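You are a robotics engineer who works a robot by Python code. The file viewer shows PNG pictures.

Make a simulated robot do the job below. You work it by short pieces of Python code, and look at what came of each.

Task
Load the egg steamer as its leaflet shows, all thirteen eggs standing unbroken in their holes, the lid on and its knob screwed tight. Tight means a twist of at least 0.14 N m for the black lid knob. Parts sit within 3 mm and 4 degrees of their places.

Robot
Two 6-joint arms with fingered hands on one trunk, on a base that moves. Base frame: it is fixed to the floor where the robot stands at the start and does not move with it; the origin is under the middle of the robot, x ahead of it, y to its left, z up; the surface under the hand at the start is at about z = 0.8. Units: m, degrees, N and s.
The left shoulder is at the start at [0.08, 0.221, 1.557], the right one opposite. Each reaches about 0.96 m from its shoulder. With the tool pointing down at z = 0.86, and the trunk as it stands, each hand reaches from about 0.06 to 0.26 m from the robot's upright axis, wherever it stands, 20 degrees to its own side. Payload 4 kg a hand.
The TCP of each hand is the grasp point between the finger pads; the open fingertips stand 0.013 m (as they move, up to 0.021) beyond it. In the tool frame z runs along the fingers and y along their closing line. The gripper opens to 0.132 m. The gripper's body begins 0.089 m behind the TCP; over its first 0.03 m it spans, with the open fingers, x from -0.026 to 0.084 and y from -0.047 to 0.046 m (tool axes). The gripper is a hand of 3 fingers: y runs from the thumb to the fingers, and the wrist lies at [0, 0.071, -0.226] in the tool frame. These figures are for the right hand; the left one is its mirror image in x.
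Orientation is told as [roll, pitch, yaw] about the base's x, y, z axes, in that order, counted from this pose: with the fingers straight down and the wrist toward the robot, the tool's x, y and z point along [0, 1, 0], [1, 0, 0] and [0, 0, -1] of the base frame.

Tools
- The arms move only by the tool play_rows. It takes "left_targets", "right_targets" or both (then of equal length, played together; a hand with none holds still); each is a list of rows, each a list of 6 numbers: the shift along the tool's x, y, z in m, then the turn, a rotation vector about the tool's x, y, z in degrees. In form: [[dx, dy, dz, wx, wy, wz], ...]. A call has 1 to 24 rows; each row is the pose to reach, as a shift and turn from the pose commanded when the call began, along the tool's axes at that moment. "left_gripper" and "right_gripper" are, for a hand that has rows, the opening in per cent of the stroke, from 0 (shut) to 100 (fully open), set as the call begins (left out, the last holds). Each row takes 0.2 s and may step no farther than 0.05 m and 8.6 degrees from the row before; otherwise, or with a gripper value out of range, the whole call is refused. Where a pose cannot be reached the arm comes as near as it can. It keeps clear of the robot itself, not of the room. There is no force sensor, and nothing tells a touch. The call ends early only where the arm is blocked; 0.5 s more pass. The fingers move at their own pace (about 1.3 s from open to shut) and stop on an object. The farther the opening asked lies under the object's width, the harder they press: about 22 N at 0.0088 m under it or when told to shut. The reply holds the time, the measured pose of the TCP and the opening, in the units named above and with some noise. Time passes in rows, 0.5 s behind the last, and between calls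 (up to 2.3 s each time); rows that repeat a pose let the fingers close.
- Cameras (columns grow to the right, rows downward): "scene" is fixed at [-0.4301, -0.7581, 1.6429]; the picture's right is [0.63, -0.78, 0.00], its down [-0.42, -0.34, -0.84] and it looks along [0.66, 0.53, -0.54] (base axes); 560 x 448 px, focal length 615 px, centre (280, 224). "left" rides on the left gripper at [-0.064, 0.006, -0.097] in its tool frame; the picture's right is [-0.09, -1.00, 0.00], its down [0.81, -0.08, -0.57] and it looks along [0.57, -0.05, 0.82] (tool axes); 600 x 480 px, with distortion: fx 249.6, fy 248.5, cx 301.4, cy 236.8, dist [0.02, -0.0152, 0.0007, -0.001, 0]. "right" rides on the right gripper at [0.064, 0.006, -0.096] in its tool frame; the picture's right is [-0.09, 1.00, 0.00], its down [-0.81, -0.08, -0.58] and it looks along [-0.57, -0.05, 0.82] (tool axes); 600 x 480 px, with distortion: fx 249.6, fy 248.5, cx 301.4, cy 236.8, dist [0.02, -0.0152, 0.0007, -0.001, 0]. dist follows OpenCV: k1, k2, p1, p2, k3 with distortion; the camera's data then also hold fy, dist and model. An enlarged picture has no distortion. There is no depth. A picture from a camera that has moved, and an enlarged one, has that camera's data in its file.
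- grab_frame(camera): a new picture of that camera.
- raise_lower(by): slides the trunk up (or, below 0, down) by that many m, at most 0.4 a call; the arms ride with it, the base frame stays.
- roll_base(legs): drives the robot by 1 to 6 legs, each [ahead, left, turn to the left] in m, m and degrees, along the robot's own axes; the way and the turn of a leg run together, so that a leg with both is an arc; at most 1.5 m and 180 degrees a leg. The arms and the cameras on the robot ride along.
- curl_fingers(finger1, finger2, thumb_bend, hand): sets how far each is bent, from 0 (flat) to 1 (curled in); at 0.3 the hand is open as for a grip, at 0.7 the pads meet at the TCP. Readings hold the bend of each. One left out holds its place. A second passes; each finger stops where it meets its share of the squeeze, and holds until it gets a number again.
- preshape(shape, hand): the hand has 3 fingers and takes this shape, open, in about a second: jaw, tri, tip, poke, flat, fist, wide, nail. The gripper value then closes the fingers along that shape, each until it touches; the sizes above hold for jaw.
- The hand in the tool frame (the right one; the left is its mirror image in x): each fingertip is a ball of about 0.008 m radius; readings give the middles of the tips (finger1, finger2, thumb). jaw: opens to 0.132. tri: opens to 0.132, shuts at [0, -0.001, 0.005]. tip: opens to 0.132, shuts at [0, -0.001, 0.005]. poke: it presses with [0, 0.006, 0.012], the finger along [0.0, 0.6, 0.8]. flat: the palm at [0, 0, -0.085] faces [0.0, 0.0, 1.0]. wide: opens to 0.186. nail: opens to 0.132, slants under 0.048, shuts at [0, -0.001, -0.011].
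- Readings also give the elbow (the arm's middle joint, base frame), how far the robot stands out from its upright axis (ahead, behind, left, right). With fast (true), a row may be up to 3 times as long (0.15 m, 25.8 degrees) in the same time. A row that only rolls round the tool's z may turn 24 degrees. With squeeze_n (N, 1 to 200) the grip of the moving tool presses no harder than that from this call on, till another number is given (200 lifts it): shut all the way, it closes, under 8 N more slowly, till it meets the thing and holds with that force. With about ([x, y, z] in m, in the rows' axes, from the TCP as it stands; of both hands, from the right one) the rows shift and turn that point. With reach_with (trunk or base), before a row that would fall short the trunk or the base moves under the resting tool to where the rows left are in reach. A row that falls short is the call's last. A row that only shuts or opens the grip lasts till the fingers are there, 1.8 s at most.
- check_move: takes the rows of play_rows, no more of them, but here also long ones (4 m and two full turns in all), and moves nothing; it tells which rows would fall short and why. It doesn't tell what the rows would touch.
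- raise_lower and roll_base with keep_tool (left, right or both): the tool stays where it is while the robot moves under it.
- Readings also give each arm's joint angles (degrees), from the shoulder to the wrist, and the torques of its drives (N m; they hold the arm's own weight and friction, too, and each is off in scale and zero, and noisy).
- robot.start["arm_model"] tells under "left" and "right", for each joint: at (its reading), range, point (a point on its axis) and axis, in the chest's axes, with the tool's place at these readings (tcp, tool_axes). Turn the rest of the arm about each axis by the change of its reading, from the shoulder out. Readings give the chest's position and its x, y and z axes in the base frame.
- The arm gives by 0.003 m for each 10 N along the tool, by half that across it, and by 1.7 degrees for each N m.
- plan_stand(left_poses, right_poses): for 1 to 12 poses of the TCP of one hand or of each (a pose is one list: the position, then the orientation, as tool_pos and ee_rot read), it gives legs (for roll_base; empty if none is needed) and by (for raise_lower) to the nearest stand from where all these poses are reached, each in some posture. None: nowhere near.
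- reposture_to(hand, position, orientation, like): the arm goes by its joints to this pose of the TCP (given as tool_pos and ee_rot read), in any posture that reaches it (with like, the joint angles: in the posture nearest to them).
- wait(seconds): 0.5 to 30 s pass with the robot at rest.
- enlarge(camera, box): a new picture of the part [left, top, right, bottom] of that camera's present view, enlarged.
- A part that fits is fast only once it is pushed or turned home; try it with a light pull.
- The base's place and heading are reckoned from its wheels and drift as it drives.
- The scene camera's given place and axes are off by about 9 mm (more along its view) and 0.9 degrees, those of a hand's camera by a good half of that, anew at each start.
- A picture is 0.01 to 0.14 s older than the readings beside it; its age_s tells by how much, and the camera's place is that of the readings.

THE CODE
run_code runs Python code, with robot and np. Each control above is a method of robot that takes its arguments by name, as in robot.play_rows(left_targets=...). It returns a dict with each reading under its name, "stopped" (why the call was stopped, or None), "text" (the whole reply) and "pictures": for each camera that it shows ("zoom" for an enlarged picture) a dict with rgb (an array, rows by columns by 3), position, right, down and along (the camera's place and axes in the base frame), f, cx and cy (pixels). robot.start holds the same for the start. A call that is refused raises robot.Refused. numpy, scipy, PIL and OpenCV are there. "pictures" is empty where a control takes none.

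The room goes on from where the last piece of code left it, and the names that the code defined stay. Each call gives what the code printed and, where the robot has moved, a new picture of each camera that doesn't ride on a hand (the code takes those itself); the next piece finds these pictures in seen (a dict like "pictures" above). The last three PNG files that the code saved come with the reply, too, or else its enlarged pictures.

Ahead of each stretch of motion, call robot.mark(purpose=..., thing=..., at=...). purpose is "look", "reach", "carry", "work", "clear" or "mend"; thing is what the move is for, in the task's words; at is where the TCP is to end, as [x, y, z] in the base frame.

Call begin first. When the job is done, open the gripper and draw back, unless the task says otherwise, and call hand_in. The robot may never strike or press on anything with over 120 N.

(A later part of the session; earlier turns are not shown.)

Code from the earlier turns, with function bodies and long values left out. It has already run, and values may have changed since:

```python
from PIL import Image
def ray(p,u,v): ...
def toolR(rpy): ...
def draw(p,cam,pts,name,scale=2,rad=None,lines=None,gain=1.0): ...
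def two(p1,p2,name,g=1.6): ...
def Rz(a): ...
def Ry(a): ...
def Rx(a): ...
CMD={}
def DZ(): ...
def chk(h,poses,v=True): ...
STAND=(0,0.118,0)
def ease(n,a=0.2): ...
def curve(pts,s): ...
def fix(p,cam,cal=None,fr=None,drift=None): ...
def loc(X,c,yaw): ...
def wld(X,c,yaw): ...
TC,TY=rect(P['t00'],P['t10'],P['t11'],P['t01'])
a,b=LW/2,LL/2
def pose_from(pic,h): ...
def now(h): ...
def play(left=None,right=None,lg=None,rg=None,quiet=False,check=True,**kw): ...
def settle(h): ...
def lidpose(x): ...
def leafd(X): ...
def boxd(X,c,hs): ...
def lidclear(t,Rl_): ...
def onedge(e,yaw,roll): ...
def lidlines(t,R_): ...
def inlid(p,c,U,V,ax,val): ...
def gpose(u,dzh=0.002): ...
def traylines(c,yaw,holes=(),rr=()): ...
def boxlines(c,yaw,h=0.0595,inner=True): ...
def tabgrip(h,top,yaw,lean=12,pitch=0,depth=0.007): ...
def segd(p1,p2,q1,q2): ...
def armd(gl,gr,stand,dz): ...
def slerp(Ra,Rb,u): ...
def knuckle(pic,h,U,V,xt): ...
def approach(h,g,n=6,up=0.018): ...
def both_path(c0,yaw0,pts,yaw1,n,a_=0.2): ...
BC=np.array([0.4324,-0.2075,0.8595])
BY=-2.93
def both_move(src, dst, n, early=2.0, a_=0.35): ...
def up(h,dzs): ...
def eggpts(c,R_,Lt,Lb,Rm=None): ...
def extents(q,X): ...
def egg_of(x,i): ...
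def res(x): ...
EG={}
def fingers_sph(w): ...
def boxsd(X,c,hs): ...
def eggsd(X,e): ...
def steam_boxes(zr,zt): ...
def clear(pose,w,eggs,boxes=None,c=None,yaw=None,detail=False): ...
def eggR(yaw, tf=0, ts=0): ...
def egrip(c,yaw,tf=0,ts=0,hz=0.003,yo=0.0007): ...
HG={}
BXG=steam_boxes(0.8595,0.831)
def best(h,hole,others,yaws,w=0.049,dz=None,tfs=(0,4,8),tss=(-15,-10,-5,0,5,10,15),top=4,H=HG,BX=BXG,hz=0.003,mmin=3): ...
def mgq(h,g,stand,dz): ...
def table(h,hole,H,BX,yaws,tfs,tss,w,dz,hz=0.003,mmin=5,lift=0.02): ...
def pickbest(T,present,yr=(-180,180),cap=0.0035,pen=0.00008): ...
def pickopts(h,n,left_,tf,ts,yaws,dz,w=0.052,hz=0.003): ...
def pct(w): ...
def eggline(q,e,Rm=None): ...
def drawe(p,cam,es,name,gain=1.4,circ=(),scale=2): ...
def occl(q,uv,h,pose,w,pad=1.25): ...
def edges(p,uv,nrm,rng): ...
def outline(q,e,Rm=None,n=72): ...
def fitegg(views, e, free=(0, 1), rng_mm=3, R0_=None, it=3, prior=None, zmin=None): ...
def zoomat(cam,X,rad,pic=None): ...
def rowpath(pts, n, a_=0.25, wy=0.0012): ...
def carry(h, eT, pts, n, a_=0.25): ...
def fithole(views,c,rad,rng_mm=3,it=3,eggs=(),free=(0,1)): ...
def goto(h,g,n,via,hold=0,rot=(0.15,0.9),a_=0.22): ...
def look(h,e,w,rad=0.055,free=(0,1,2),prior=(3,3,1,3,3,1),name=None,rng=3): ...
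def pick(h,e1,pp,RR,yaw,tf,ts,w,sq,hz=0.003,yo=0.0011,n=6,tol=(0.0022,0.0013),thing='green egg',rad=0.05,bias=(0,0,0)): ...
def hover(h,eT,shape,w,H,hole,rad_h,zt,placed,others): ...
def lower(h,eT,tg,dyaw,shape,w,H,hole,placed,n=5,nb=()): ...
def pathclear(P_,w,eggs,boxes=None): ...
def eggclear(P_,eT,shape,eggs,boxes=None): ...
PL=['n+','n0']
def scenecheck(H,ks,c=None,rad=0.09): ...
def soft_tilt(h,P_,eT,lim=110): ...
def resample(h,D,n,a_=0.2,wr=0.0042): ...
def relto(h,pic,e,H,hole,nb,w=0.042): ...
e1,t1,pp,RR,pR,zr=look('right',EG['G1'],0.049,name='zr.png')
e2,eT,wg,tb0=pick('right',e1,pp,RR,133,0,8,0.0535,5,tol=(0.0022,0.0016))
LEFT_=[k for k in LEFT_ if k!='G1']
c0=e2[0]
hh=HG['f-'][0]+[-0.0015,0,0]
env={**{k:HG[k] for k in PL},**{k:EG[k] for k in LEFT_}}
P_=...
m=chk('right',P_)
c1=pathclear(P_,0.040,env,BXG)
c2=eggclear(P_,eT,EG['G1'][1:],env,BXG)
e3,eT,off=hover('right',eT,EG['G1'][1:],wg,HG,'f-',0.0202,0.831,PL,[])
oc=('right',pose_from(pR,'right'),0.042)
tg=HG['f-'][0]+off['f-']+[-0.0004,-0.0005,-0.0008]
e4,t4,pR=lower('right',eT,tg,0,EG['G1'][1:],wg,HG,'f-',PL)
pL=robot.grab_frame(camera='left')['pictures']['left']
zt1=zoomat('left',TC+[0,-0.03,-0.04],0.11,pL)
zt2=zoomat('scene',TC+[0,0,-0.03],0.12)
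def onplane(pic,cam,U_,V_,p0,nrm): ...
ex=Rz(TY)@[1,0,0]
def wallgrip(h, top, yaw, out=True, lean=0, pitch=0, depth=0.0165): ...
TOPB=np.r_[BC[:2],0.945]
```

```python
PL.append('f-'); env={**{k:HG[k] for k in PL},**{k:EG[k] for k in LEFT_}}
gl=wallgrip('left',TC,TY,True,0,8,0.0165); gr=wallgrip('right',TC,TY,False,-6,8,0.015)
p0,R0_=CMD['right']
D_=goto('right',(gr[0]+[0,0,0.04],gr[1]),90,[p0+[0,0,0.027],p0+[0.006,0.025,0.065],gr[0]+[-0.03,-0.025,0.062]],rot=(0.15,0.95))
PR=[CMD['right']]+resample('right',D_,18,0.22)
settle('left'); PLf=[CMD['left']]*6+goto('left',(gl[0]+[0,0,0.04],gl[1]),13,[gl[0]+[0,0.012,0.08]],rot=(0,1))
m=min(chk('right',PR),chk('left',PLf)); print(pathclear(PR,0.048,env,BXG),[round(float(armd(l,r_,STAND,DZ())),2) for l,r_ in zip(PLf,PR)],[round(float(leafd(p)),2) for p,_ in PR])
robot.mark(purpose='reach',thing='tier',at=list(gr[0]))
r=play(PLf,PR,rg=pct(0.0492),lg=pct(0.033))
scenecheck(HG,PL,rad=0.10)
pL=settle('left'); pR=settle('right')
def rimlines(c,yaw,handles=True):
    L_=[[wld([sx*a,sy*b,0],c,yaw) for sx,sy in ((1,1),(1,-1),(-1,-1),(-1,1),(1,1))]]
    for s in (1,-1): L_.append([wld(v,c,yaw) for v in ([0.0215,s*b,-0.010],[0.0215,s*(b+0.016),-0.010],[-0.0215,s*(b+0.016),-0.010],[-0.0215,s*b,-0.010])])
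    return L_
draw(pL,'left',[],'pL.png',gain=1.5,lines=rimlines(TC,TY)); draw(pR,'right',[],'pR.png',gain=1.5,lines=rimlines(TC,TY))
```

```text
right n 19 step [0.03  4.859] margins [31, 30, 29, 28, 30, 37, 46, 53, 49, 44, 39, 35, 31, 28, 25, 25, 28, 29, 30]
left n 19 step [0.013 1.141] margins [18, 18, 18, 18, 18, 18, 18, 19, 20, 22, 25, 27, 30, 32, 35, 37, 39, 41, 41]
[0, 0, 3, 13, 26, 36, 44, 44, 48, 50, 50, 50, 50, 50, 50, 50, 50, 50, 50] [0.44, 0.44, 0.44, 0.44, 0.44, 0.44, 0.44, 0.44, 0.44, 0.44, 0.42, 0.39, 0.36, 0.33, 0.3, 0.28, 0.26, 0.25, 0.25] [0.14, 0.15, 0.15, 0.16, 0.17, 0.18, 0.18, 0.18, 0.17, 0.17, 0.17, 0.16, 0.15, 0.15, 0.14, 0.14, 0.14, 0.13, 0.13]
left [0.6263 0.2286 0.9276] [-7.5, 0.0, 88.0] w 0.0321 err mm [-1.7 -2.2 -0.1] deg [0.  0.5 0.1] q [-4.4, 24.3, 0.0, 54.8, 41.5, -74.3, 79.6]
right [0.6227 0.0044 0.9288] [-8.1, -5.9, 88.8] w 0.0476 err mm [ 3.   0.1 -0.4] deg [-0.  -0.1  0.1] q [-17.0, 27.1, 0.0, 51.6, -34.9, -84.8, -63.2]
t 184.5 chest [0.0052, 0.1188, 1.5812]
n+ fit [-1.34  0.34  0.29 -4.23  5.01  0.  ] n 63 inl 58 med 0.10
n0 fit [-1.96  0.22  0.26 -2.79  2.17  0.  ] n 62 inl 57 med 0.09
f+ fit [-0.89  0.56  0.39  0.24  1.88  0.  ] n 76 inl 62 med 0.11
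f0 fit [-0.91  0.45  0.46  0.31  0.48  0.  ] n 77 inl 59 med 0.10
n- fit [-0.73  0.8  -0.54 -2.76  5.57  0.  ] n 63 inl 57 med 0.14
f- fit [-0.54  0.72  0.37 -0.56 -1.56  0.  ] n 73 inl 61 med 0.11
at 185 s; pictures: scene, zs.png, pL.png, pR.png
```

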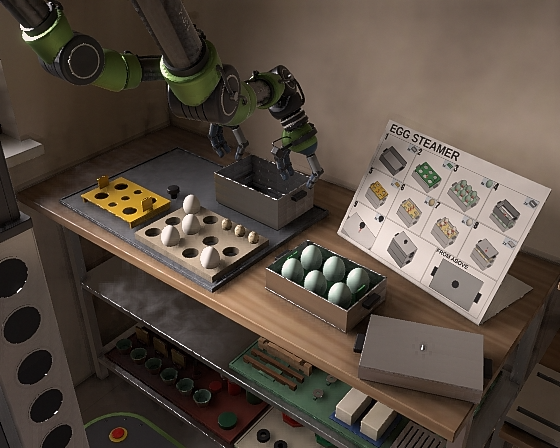

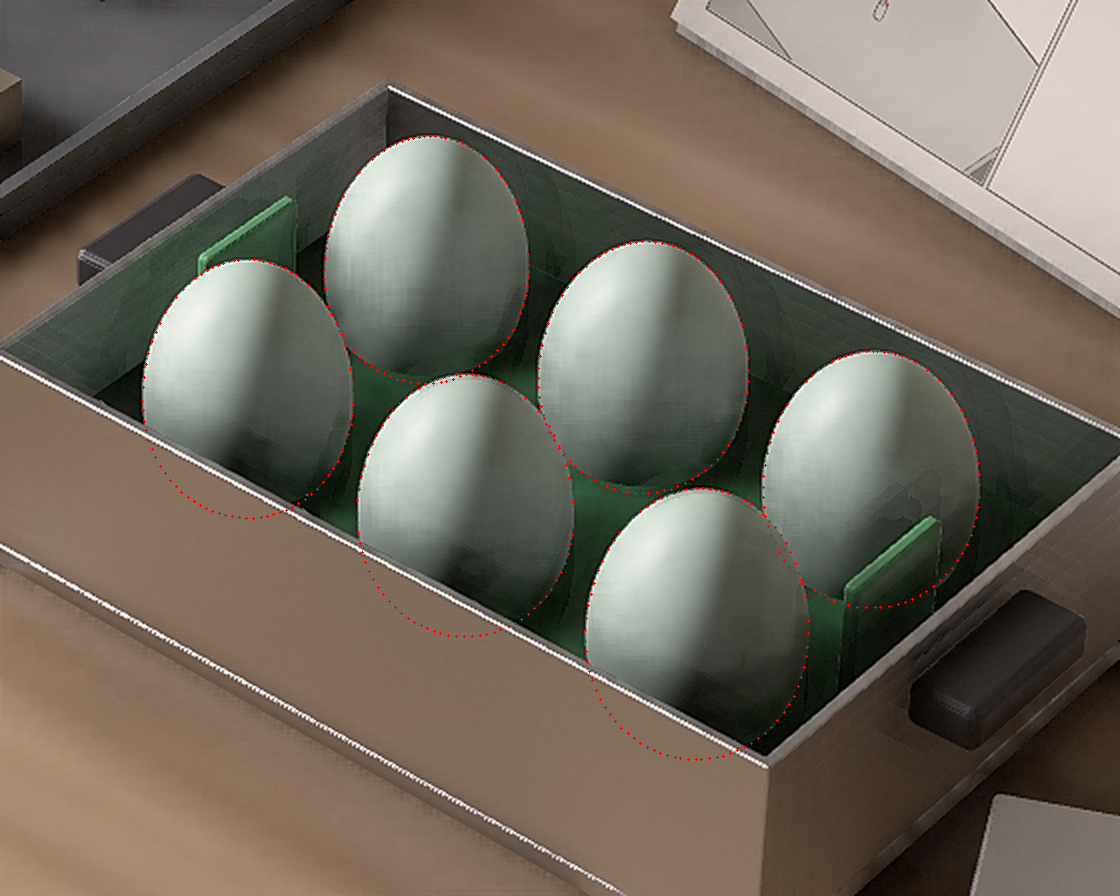

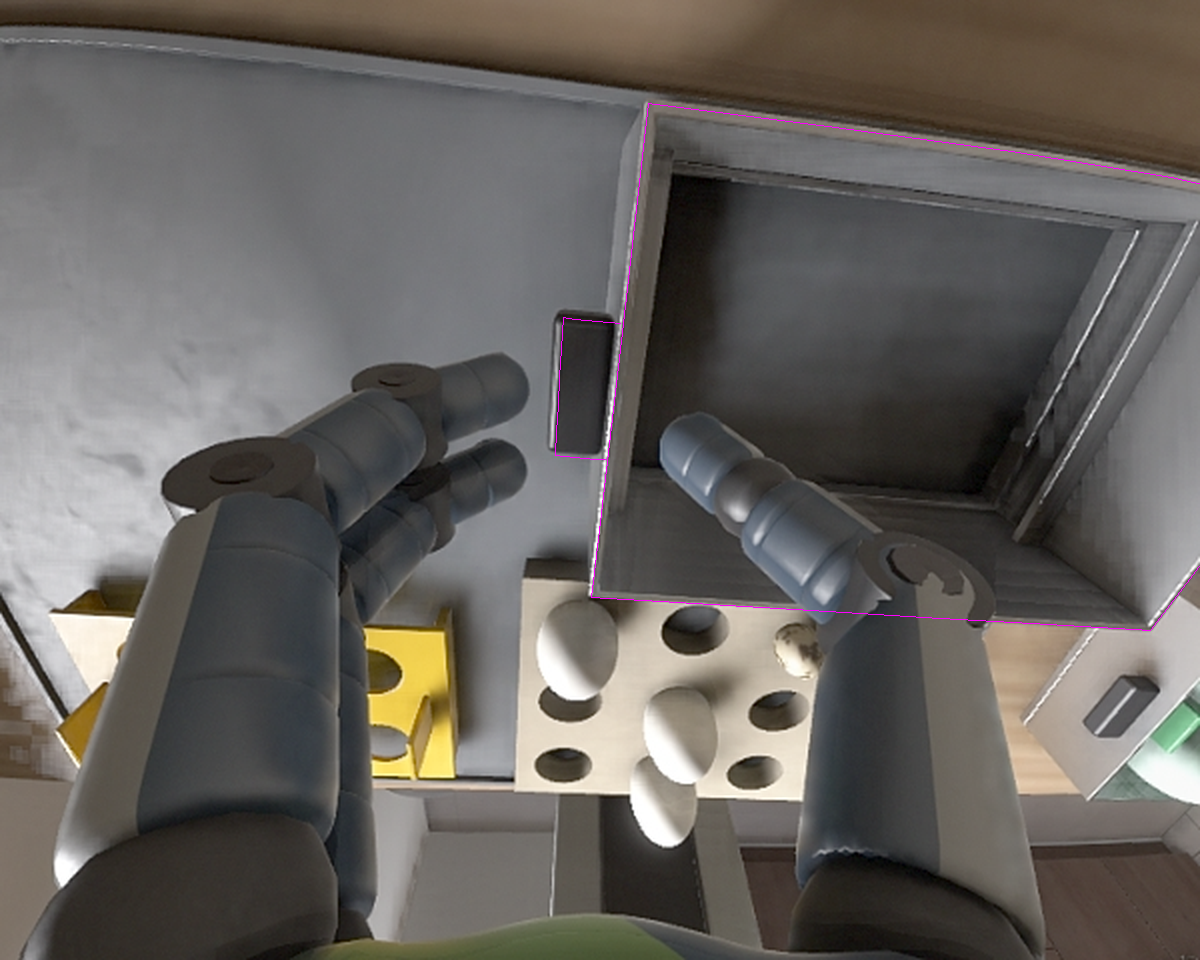

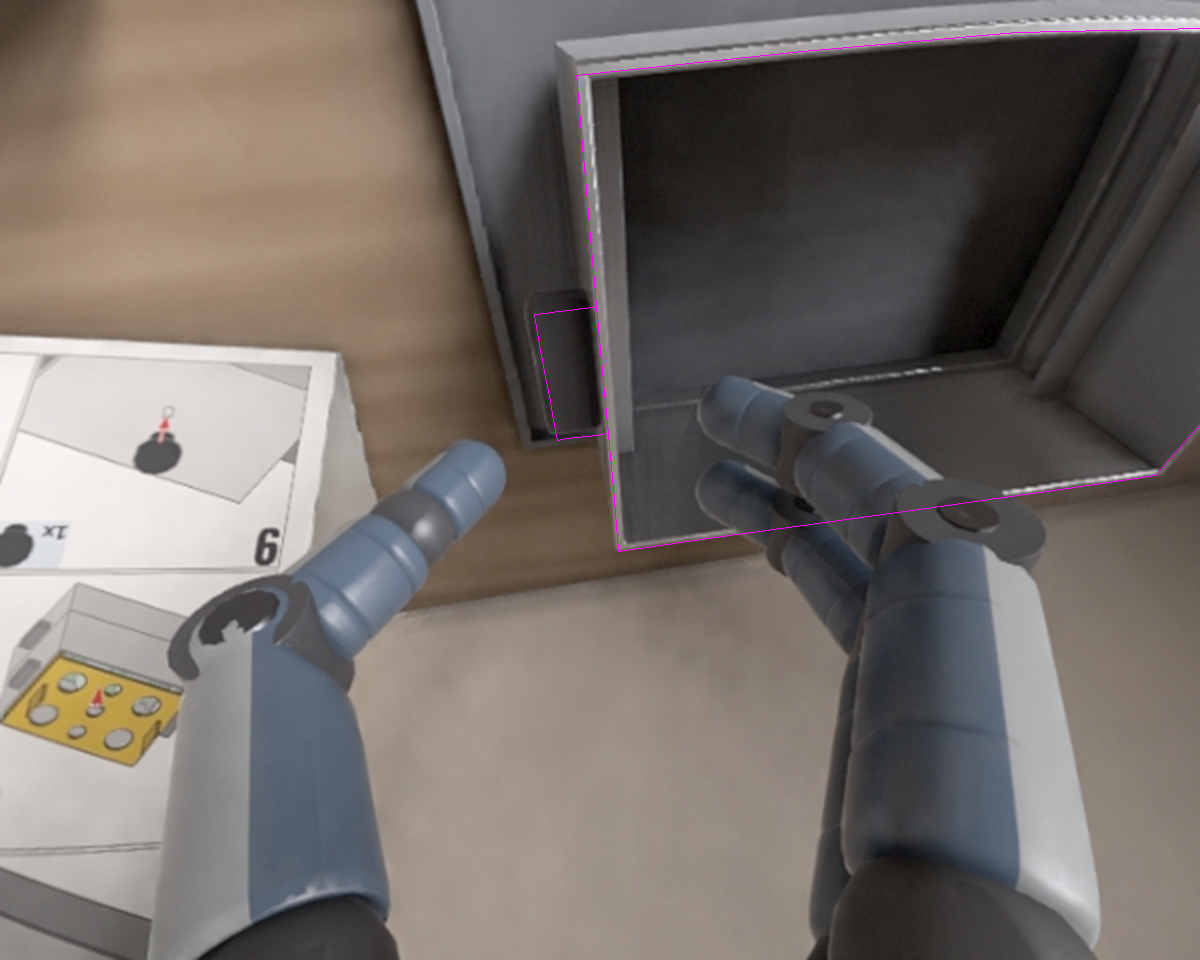

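```python
TC2=TC+[0.0005,0,0]
gl=wallgrip('left',TC2+[0,0.0008,0],TY,True,0,8,0.0165); gr=wallgrip('right',TC2+[-0.001,-0.0008,0],TY,False,-6,8,0.015)
r=play(approach('left',gl,6,0.025),approach('right',gr,6,0.025),rg=pct(0.034))
pL=settle('left'); pR=settle('right')
for h in ('left','right'):
    p_,R__=CMD[h]; print(h,np.round([loc(p_+R__@t,TC2,TY) for t in np.array(r[h+'_fingertips'])],4).tolist())
zl=zoomat('left',CMD['left'][0],0.05,pL); zr=zoomat('right',CMD['right'][0],0.05,pR); two(zl,zr,'two.png')
zs=zoomat('scene',TC+[0,0,-0.01],0.13); draw(zs,'scene',[],'zs.png',gain=1.5)
```

```text
left [0.6282 0.2304 0.8893] [-8.1, 0.2, 88.0] w 0.0321 err mm [-0.3 -1.2  1.6] deg [-0.2 -0.1  0.1] q [-4.0, 28.0, 0.0, 41.7, 43.9, -67.2, 72.2]
right [0.6175 0.0009 0.8888] [-8.1, -5.9, 88.8] w 0.0332 err mm [-1.7 -2.6 -0.4] deg [-0.  -0.1  0.1] q [-16.7, 29.8, 0.0, 39.7, -35.7, -77.1, -58.1]
t 187.2 chest [0.0053, 0.1188, 1.5812]
left [[0.0129, 0.1377, -0.0154], [-0.0109, 0.1377, -0.0184], [0.0013, 0.0885, -0.0162]]
right [[-0.0139, -0.0913, -0.0156], [0.0102, -0.0917, -0.011], [-0.0013, -0.1408, -0.0169]]
at 187 s; pictures: scene, two.png, zs.png
```

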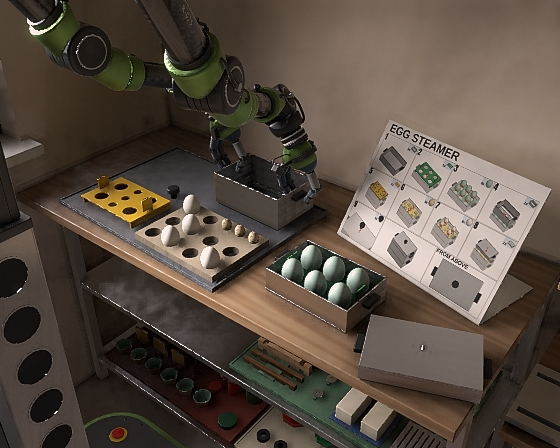

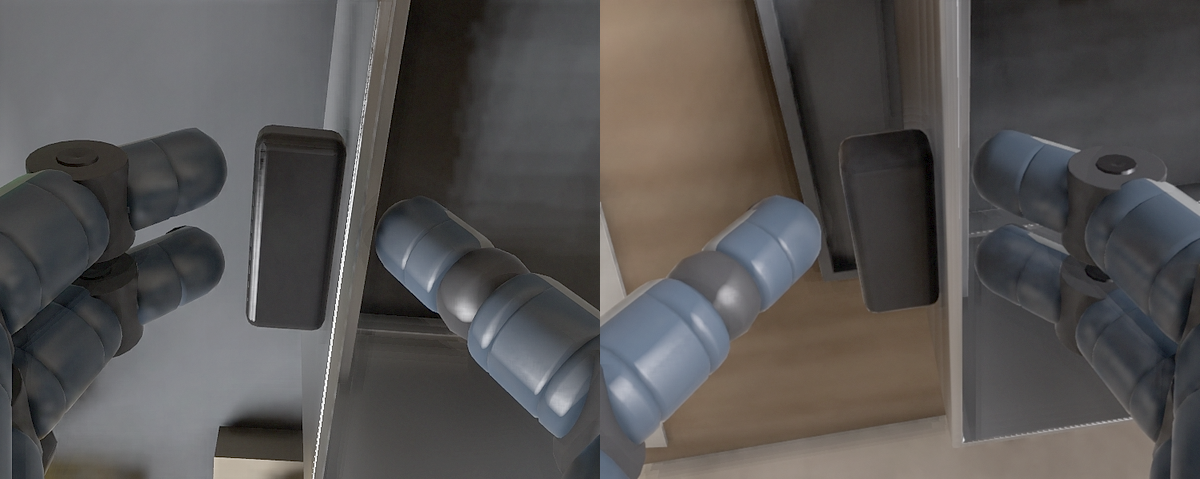

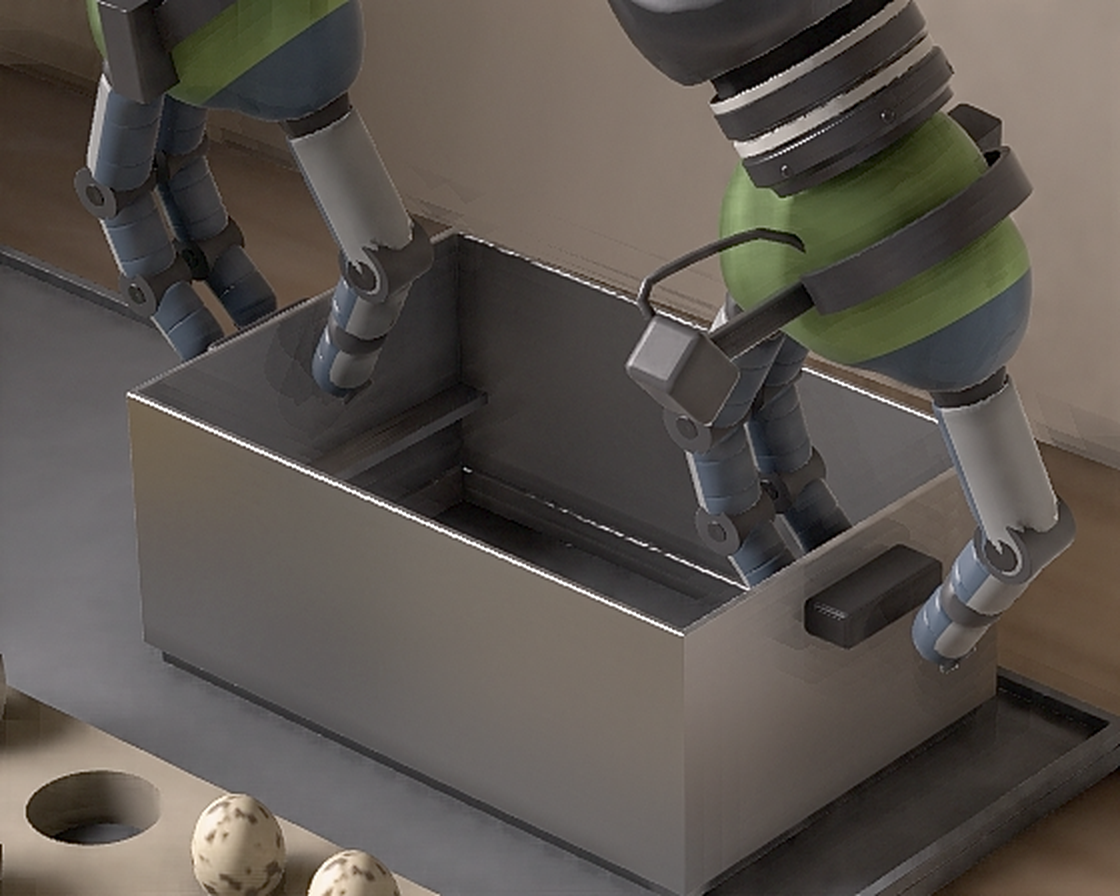

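```python
r=play([CMD['left']],[(CMD['right'][0]+[0.0005,0.001,0],CMD['right'][1])],lg=0,rg=0,squeeze_n=18,check=False)
r=play([CMD['left']],[CMD['right']],check=False) if min(r['left_width'],r['right_width'])>0.024 else r
for h in ('left','right'):
    p_,R__,_=now(h); print(h,r[h+'_width'],np.round([loc(p_+R__@t,TC2,TY) for t in np.array(r[h+'_fingertips'])],4).tolist())
assert 0.012<r['left_width']<0.022 and 0.012<r['right_width']<0.022
zl=zoomat('left',CMD['left'][0],0.05); zr=zoomat('right',CMD['right'][0],0.05); two(zl,zr,'two.png')
# whole carry, checked before the lift
hoverT=TOPB+[-0.001,0,0.017]
ptsT=[TC2+[0,0,0.03],TC2+[-0.03,-0.01,0.082],[0.52,0.02,0.992],[0.455,-0.11,0.995],hoverT+[0.002,0.012,0.028],hoverT]
Lp,Rp=both_path(TC2,TY,ptsT,BY,24)
chk('left',Lp); chk('right',Rp); print([round(float(armd(l,r_,STAND,DZ())),2) for l,r_ in zip(Lp,Rp)])
X=curve([TC2]+ptsT,ease(24,0.2)); print(np.round(X,3).tolist()); print([round(float(min(leafd(x+[a,-b,dz_]) for dz_ in (0,-0.09))),3) for x in X])
```

```text
left [0.6283 0.2304 0.8895] [-8.1, 0.2, 88.0] w 0.0161 err mm [-1.5 -0.4  1.7] deg [-0.3  0.1  0. ] q [-4.0, 28.0, 0.0, 41.8, 43.9, -67.2, 72.2]
right [0.6179 0.0028 0.8886] [-8.2, -5.9, 88.8] w 0.0178 err mm [-1.   0.1 -0.3] deg [ 0.3 -0.1  0. ] q [-16.9, 30.0, 0.0, 39.3, -35.8, -77.1, -57.8]
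t 188.0 chest [0.0052, 0.1186, 1.5812]
left 0.0161 [[0.0138, 0.1308, -0.0166], [-0.0107, 0.1306, -0.0189], [0.0016, 0.0962, -0.0155]]
right 0.0178 [[-0.0145, -0.0951, -0.0161], [0.0094, -0.0958, -0.0118], [-0.0021, -0.1319, -0.017]]
left n 24 step [0.025 0.043] margins [39, 43, 44, 41, 37, 34, 33, 34, 35, 36, 38, 39, 41, 43, 44, 46, 48, 50, 50, 48, 48, 49, 49, 49]
right n 24 step [0.025 0.043] margins [37, 36, 33, 29, 25, 21, 19, 19, 19, 20, 20, 22, 23, 25, 27, 29, 31, 33, 35, 37, 39, 42, 43, 43]
[0.25, 0.25, 0.25, 0.25, 0.25, 0.25, 0.25, 0.25, 0.25, 0.25, 0.25, 0.25, 0.25, 0.25, 0.25, 0.25, 0.25, 0.24, 0.24, 0.23, 0.23, 0.23, 0.23, 0.23]
[[0.625, 0.117, 0.902], [0.625, 0.117, 0.91], [0.625, 0.117, 0.923], [0.623, 0.117, 0.941], [0.614, 0.114, 0.962], [0.598, 0.109, 0.98], [0.579, 0.095, 0.986], [0.562, 0.077, 0.988], [0.547, 0.058, 0.99], [0.532, 0.038, 0.991], [0.518, 0.017, 0.992], [0.505, -0.004, 0.993], [0.493, -0.025, 0.994], [0.481, -0.047, 0.994], [0.471, -0.069, 0.995], [0.461, -0.092, 0.995], [0.453, -0.116, 0.995], [0.446, -0.139, 0.995], [0.44, -0.163, 0.994], [0.435, -0.186, 0.992], [0.432, -0.201, 0.984], [0.432, -0.205, 0.972], [0.431, -0.207, 0.965], [0.431, -0.207, 0.962]]
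[0.112, 0.112, 0.112, 0.112, 0.108, 0.106, 0.098, 0.09, 0.086, 0.088, 0.095, 0.102, 0.108, 0.113, 0.118, 0.121, 0.123, 0.124, 0.123, 0.122, 0.117, 0.111, 0.107, 0.106]
at 188 s; pictures: scene, two.png
```

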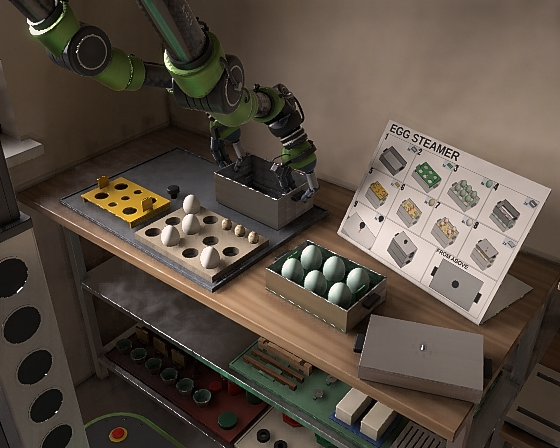

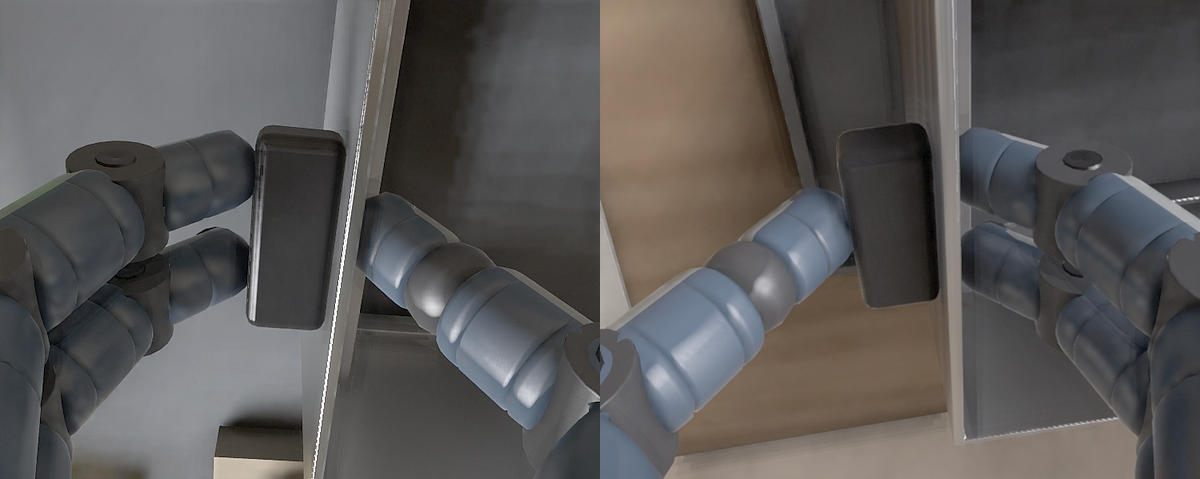

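```python
robot.mark(purpose='carry',thing='tier',at=list(wallgrip('right',TOPB,BY,False,-6,8,0.015)[0]))
bl0=robot.enlarge(camera='left',box=[190,130,410,306])['pictures']['zoom']; br0=robot.enlarge(camera='right',box=[190,130,410,306])['pictures']['zoom']
zs_=[0.003,0.011,0.022,0.030]
r=play(up('left',zs_),up('right',zs_))
bl1=robot.enlarge(camera='left',box=[190,130,410,306])['pictures']['zoom']; br1=robot.enlarge(camera='right',box=[190,130,410,306])['pictures']['zoom']
A_=np.concatenate([np.concatenate([bl0['rgb'],br0['rgb']],1),np.concatenate([bl1['rgb'],br1['rgb']],1)],0).astype(float); Image.fromarray((255*(A_/255)**(1/1.6)).astype(np.uint8)).save('cmp.png')
```

```text
left [0.6272 0.232  0.9193] [-8.1, 0.1, 88.0] w 0.0182 err mm [-2.6  1.2  1.5] deg [-0.2  0.1  0. ] q [-4.1, 24.6, 0.0, 52.7, 42.0, -72.7, 77.7]
right [0.6197 0.0015 0.918 ] [-8.1, -5.9, 88.8] w 0.0173 err mm [ 0.8 -1.2 -0.9] deg [ 0.3 -0.   0. ] q [-16.9, 26.7, 0.0, 50.3, -34.9, -83.3, -62.4]
t 189.5 chest [0.0057, 0.1187, 1.5812]
at 189 s; pictures: scene, cmp.png
```

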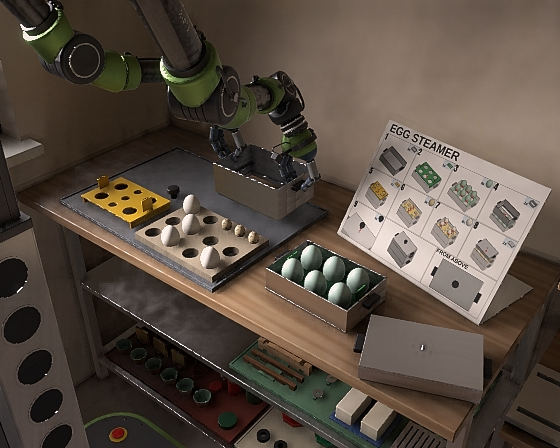

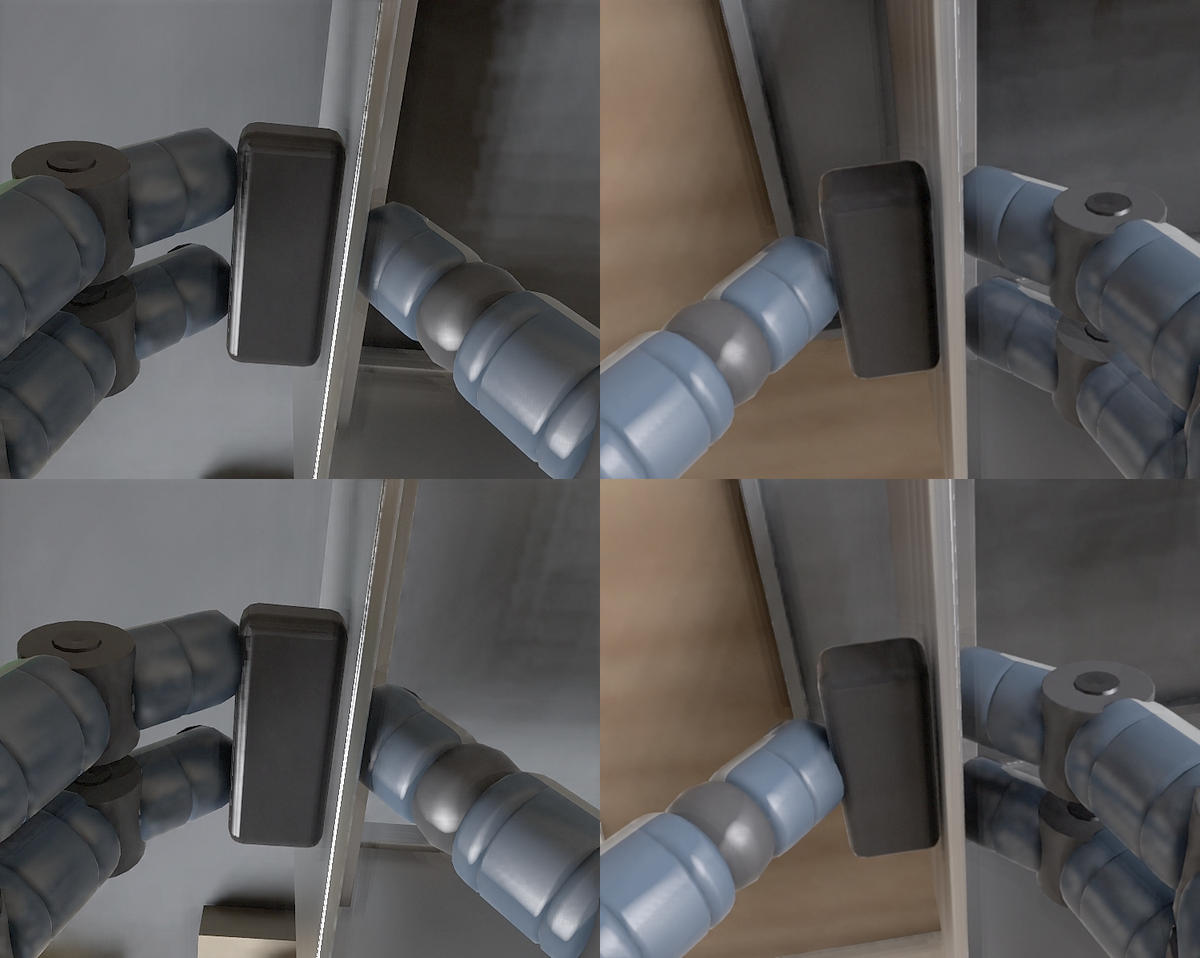

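```python
c0=TC2+[0,0,0.03]
Lp,Rp=both_path(c0,TY,[TC2+[-0.006,-0.002,0.055]]+ptsT[1:],BY,23)
r=play(Lp,Rp)
pL=robot.grab_frame(camera='left')['pictures']['left']; pR=robot.grab_frame(camera='right')['pictures']['right']
def ringl(c,yaw,ins=0): return [wld([sx*(a-ins),sy*(b-ins),0],c,yaw) for sx,sy in ((1,1),(1,-1),(-1,-1),(-1,1),(1,1))]
LN=rimlines(hoverT,BY)+[ringl(hoverT-[0,0,0.085],BY),ringl(BC,BY)]
zs=zoomat('scene',BC+[0,0,0.03],0.125); draw(zs,'scene',[],'zs.png',gain=1.5,lines=LN)
draw(pL,'left',[],'pL.png',gain=1.6,lines=LN); draw(pR,'right',[],'pR.png',gain=1.6,lines=LN)
```

```text
left [ 0.4345 -0.0948  0.9518] [-8.1, -0.5, 87.0] w 0.0182 err mm [-3.4 -0.8  1.8] deg [ 0.4  0.  -0.1] q [-48.0, 17.0, 0.0, 69.7, 27.1, -55.0, 122.7]
right [ 0.4235 -0.3212  0.9488] [-7.9, -6.0, 87.7] w 0.0171 err mm [-0.1  0.8 -2.4] deg [ 0.4  0.2 -0.2] q [28.6, -4.0, 0.0, 96.1, -28.6, -71.6, -108.9]
t 195.3 chest [0.0036, 0.1159, 1.5815]
at 195 s; pictures: scene, zs.png, pL.png, pR.png
```

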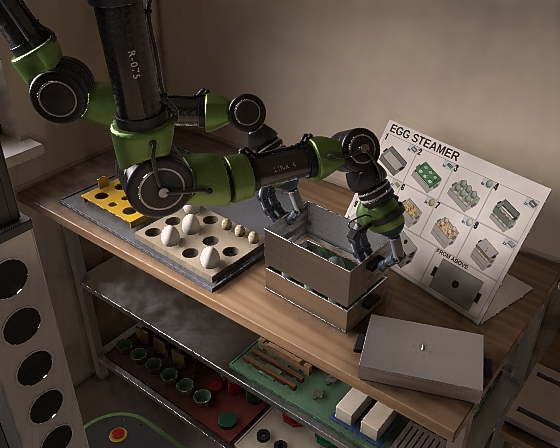

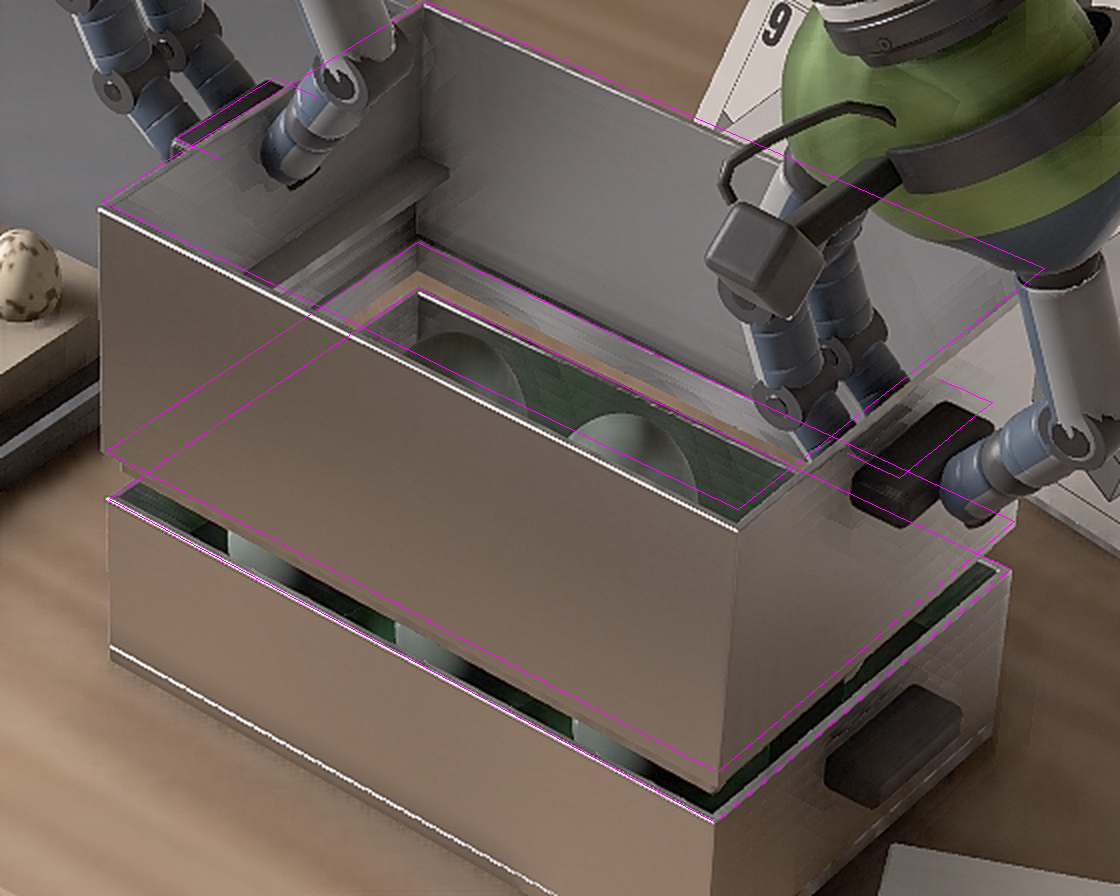

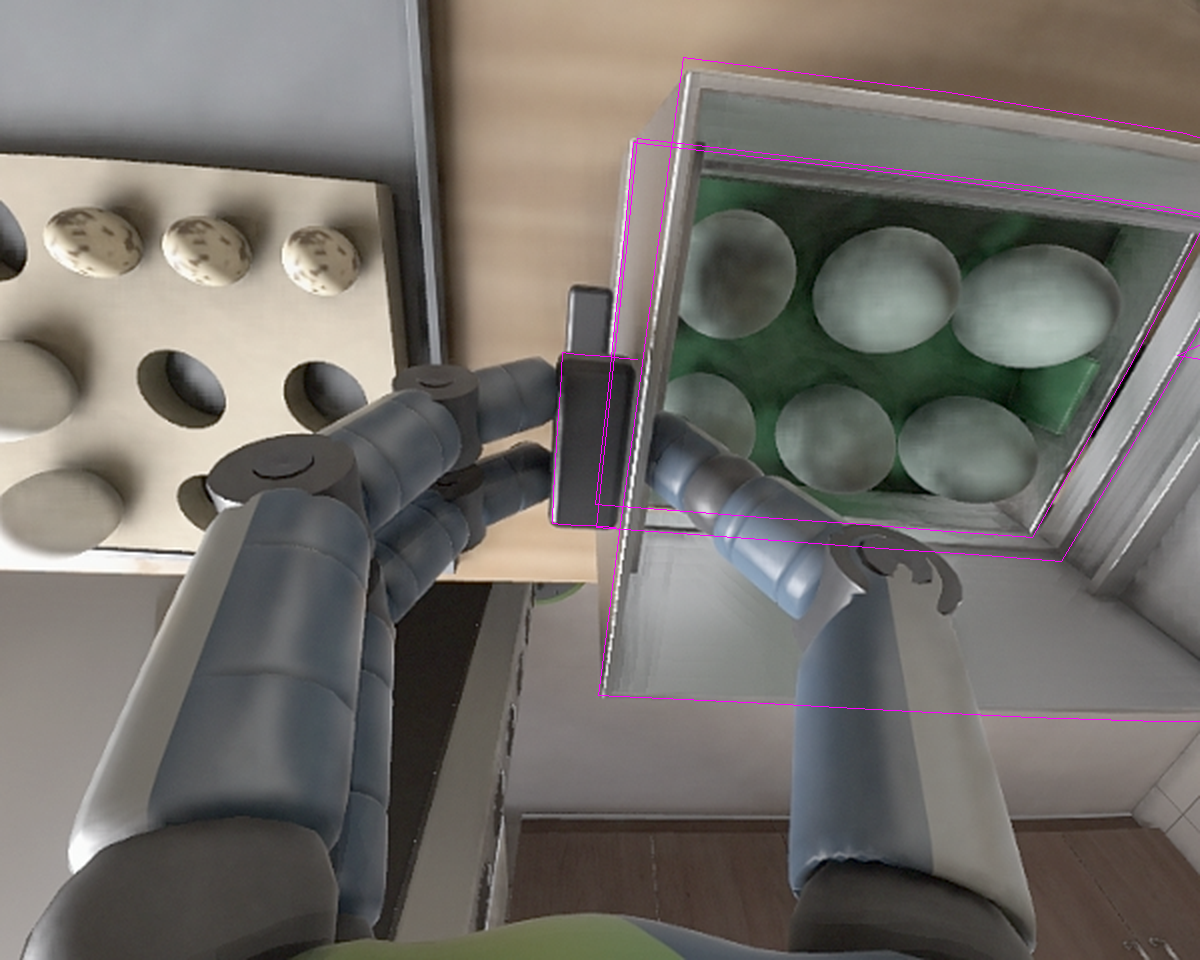

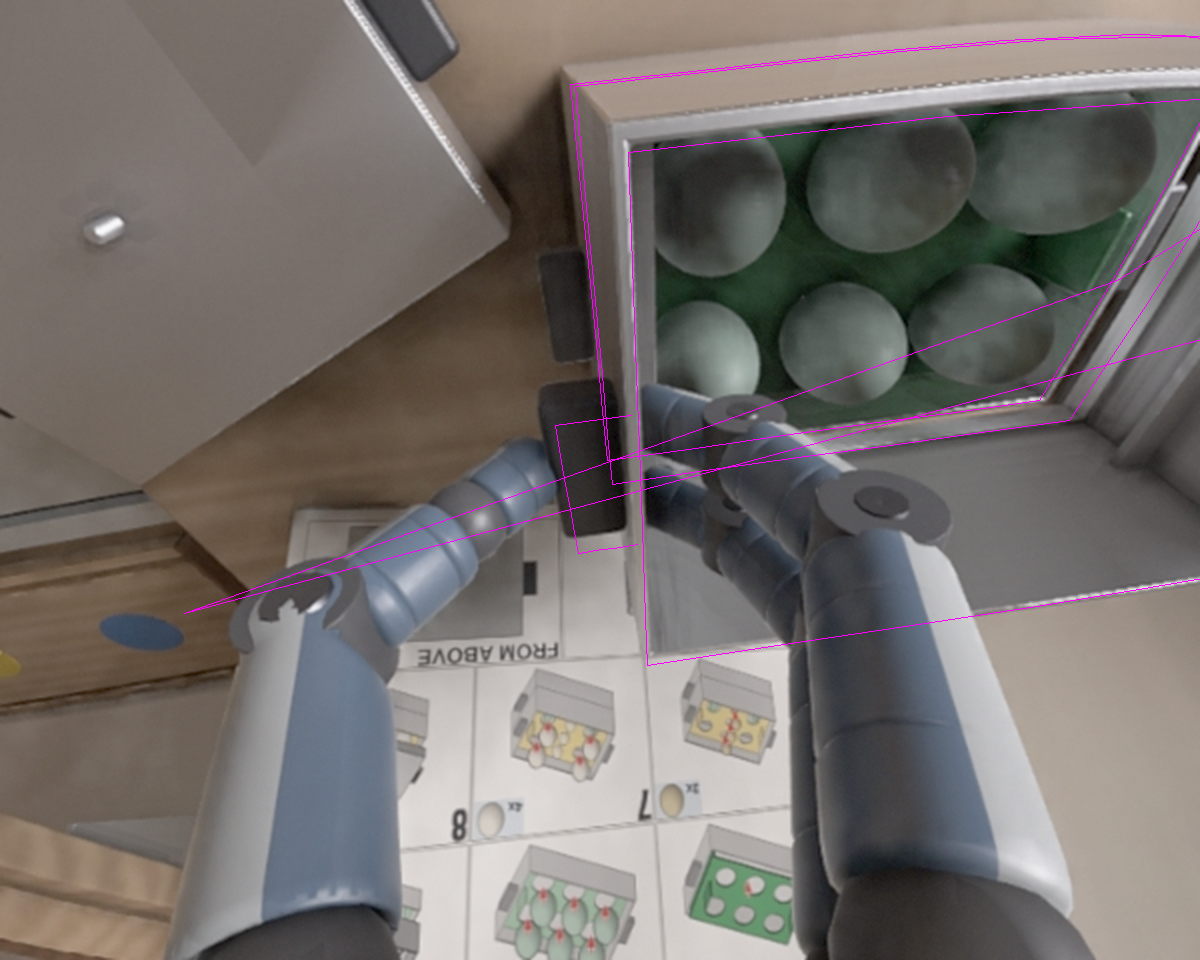

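```python
ZC=[zoomat('scene',wld([sx*a,sy*b,0.008],BC,BY),0.028) for sx,sy in ((-1,1),(-1,-1),(1,-1))]
ZC.append(zoomat('scene',wld([a,b,0.10],BC,BY),0.028))
def grid4(ps,name,g=1.6):
    A_=np.concatenate([np.concatenate([ps[0]['rgb'],ps[1]['rgb']],1),np.concatenate([ps[2]['rgb'],ps[3]['rgb']],1)],0).astype(float); Image.fromarray((255*(A_/255)**(1/g)).astype(np.uint8)).save(name)
grid4(ZC,'zc.png'); print([np.asarray(z['rgb']).shape for z in ZC])
ZH=[zoomat('left',wld([0.02,b+0.005,-0.0],BC,BY),0.075,pL),zoomat('right',wld([-0.02,-b-0.005,0],BC,BY),0.075,pR)]
draw(ZH[0],'left',[],'zh0.png',gain=1.6); draw(ZH[1],'right',[],'zh1.png',gain=1.8)
```

```text
[(448, 560, 3), (448, 560, 3), (448, 560, 3), (448, 560, 3)]
at 195 s; pictures: zc.png, zh0.png, zh1.png
```

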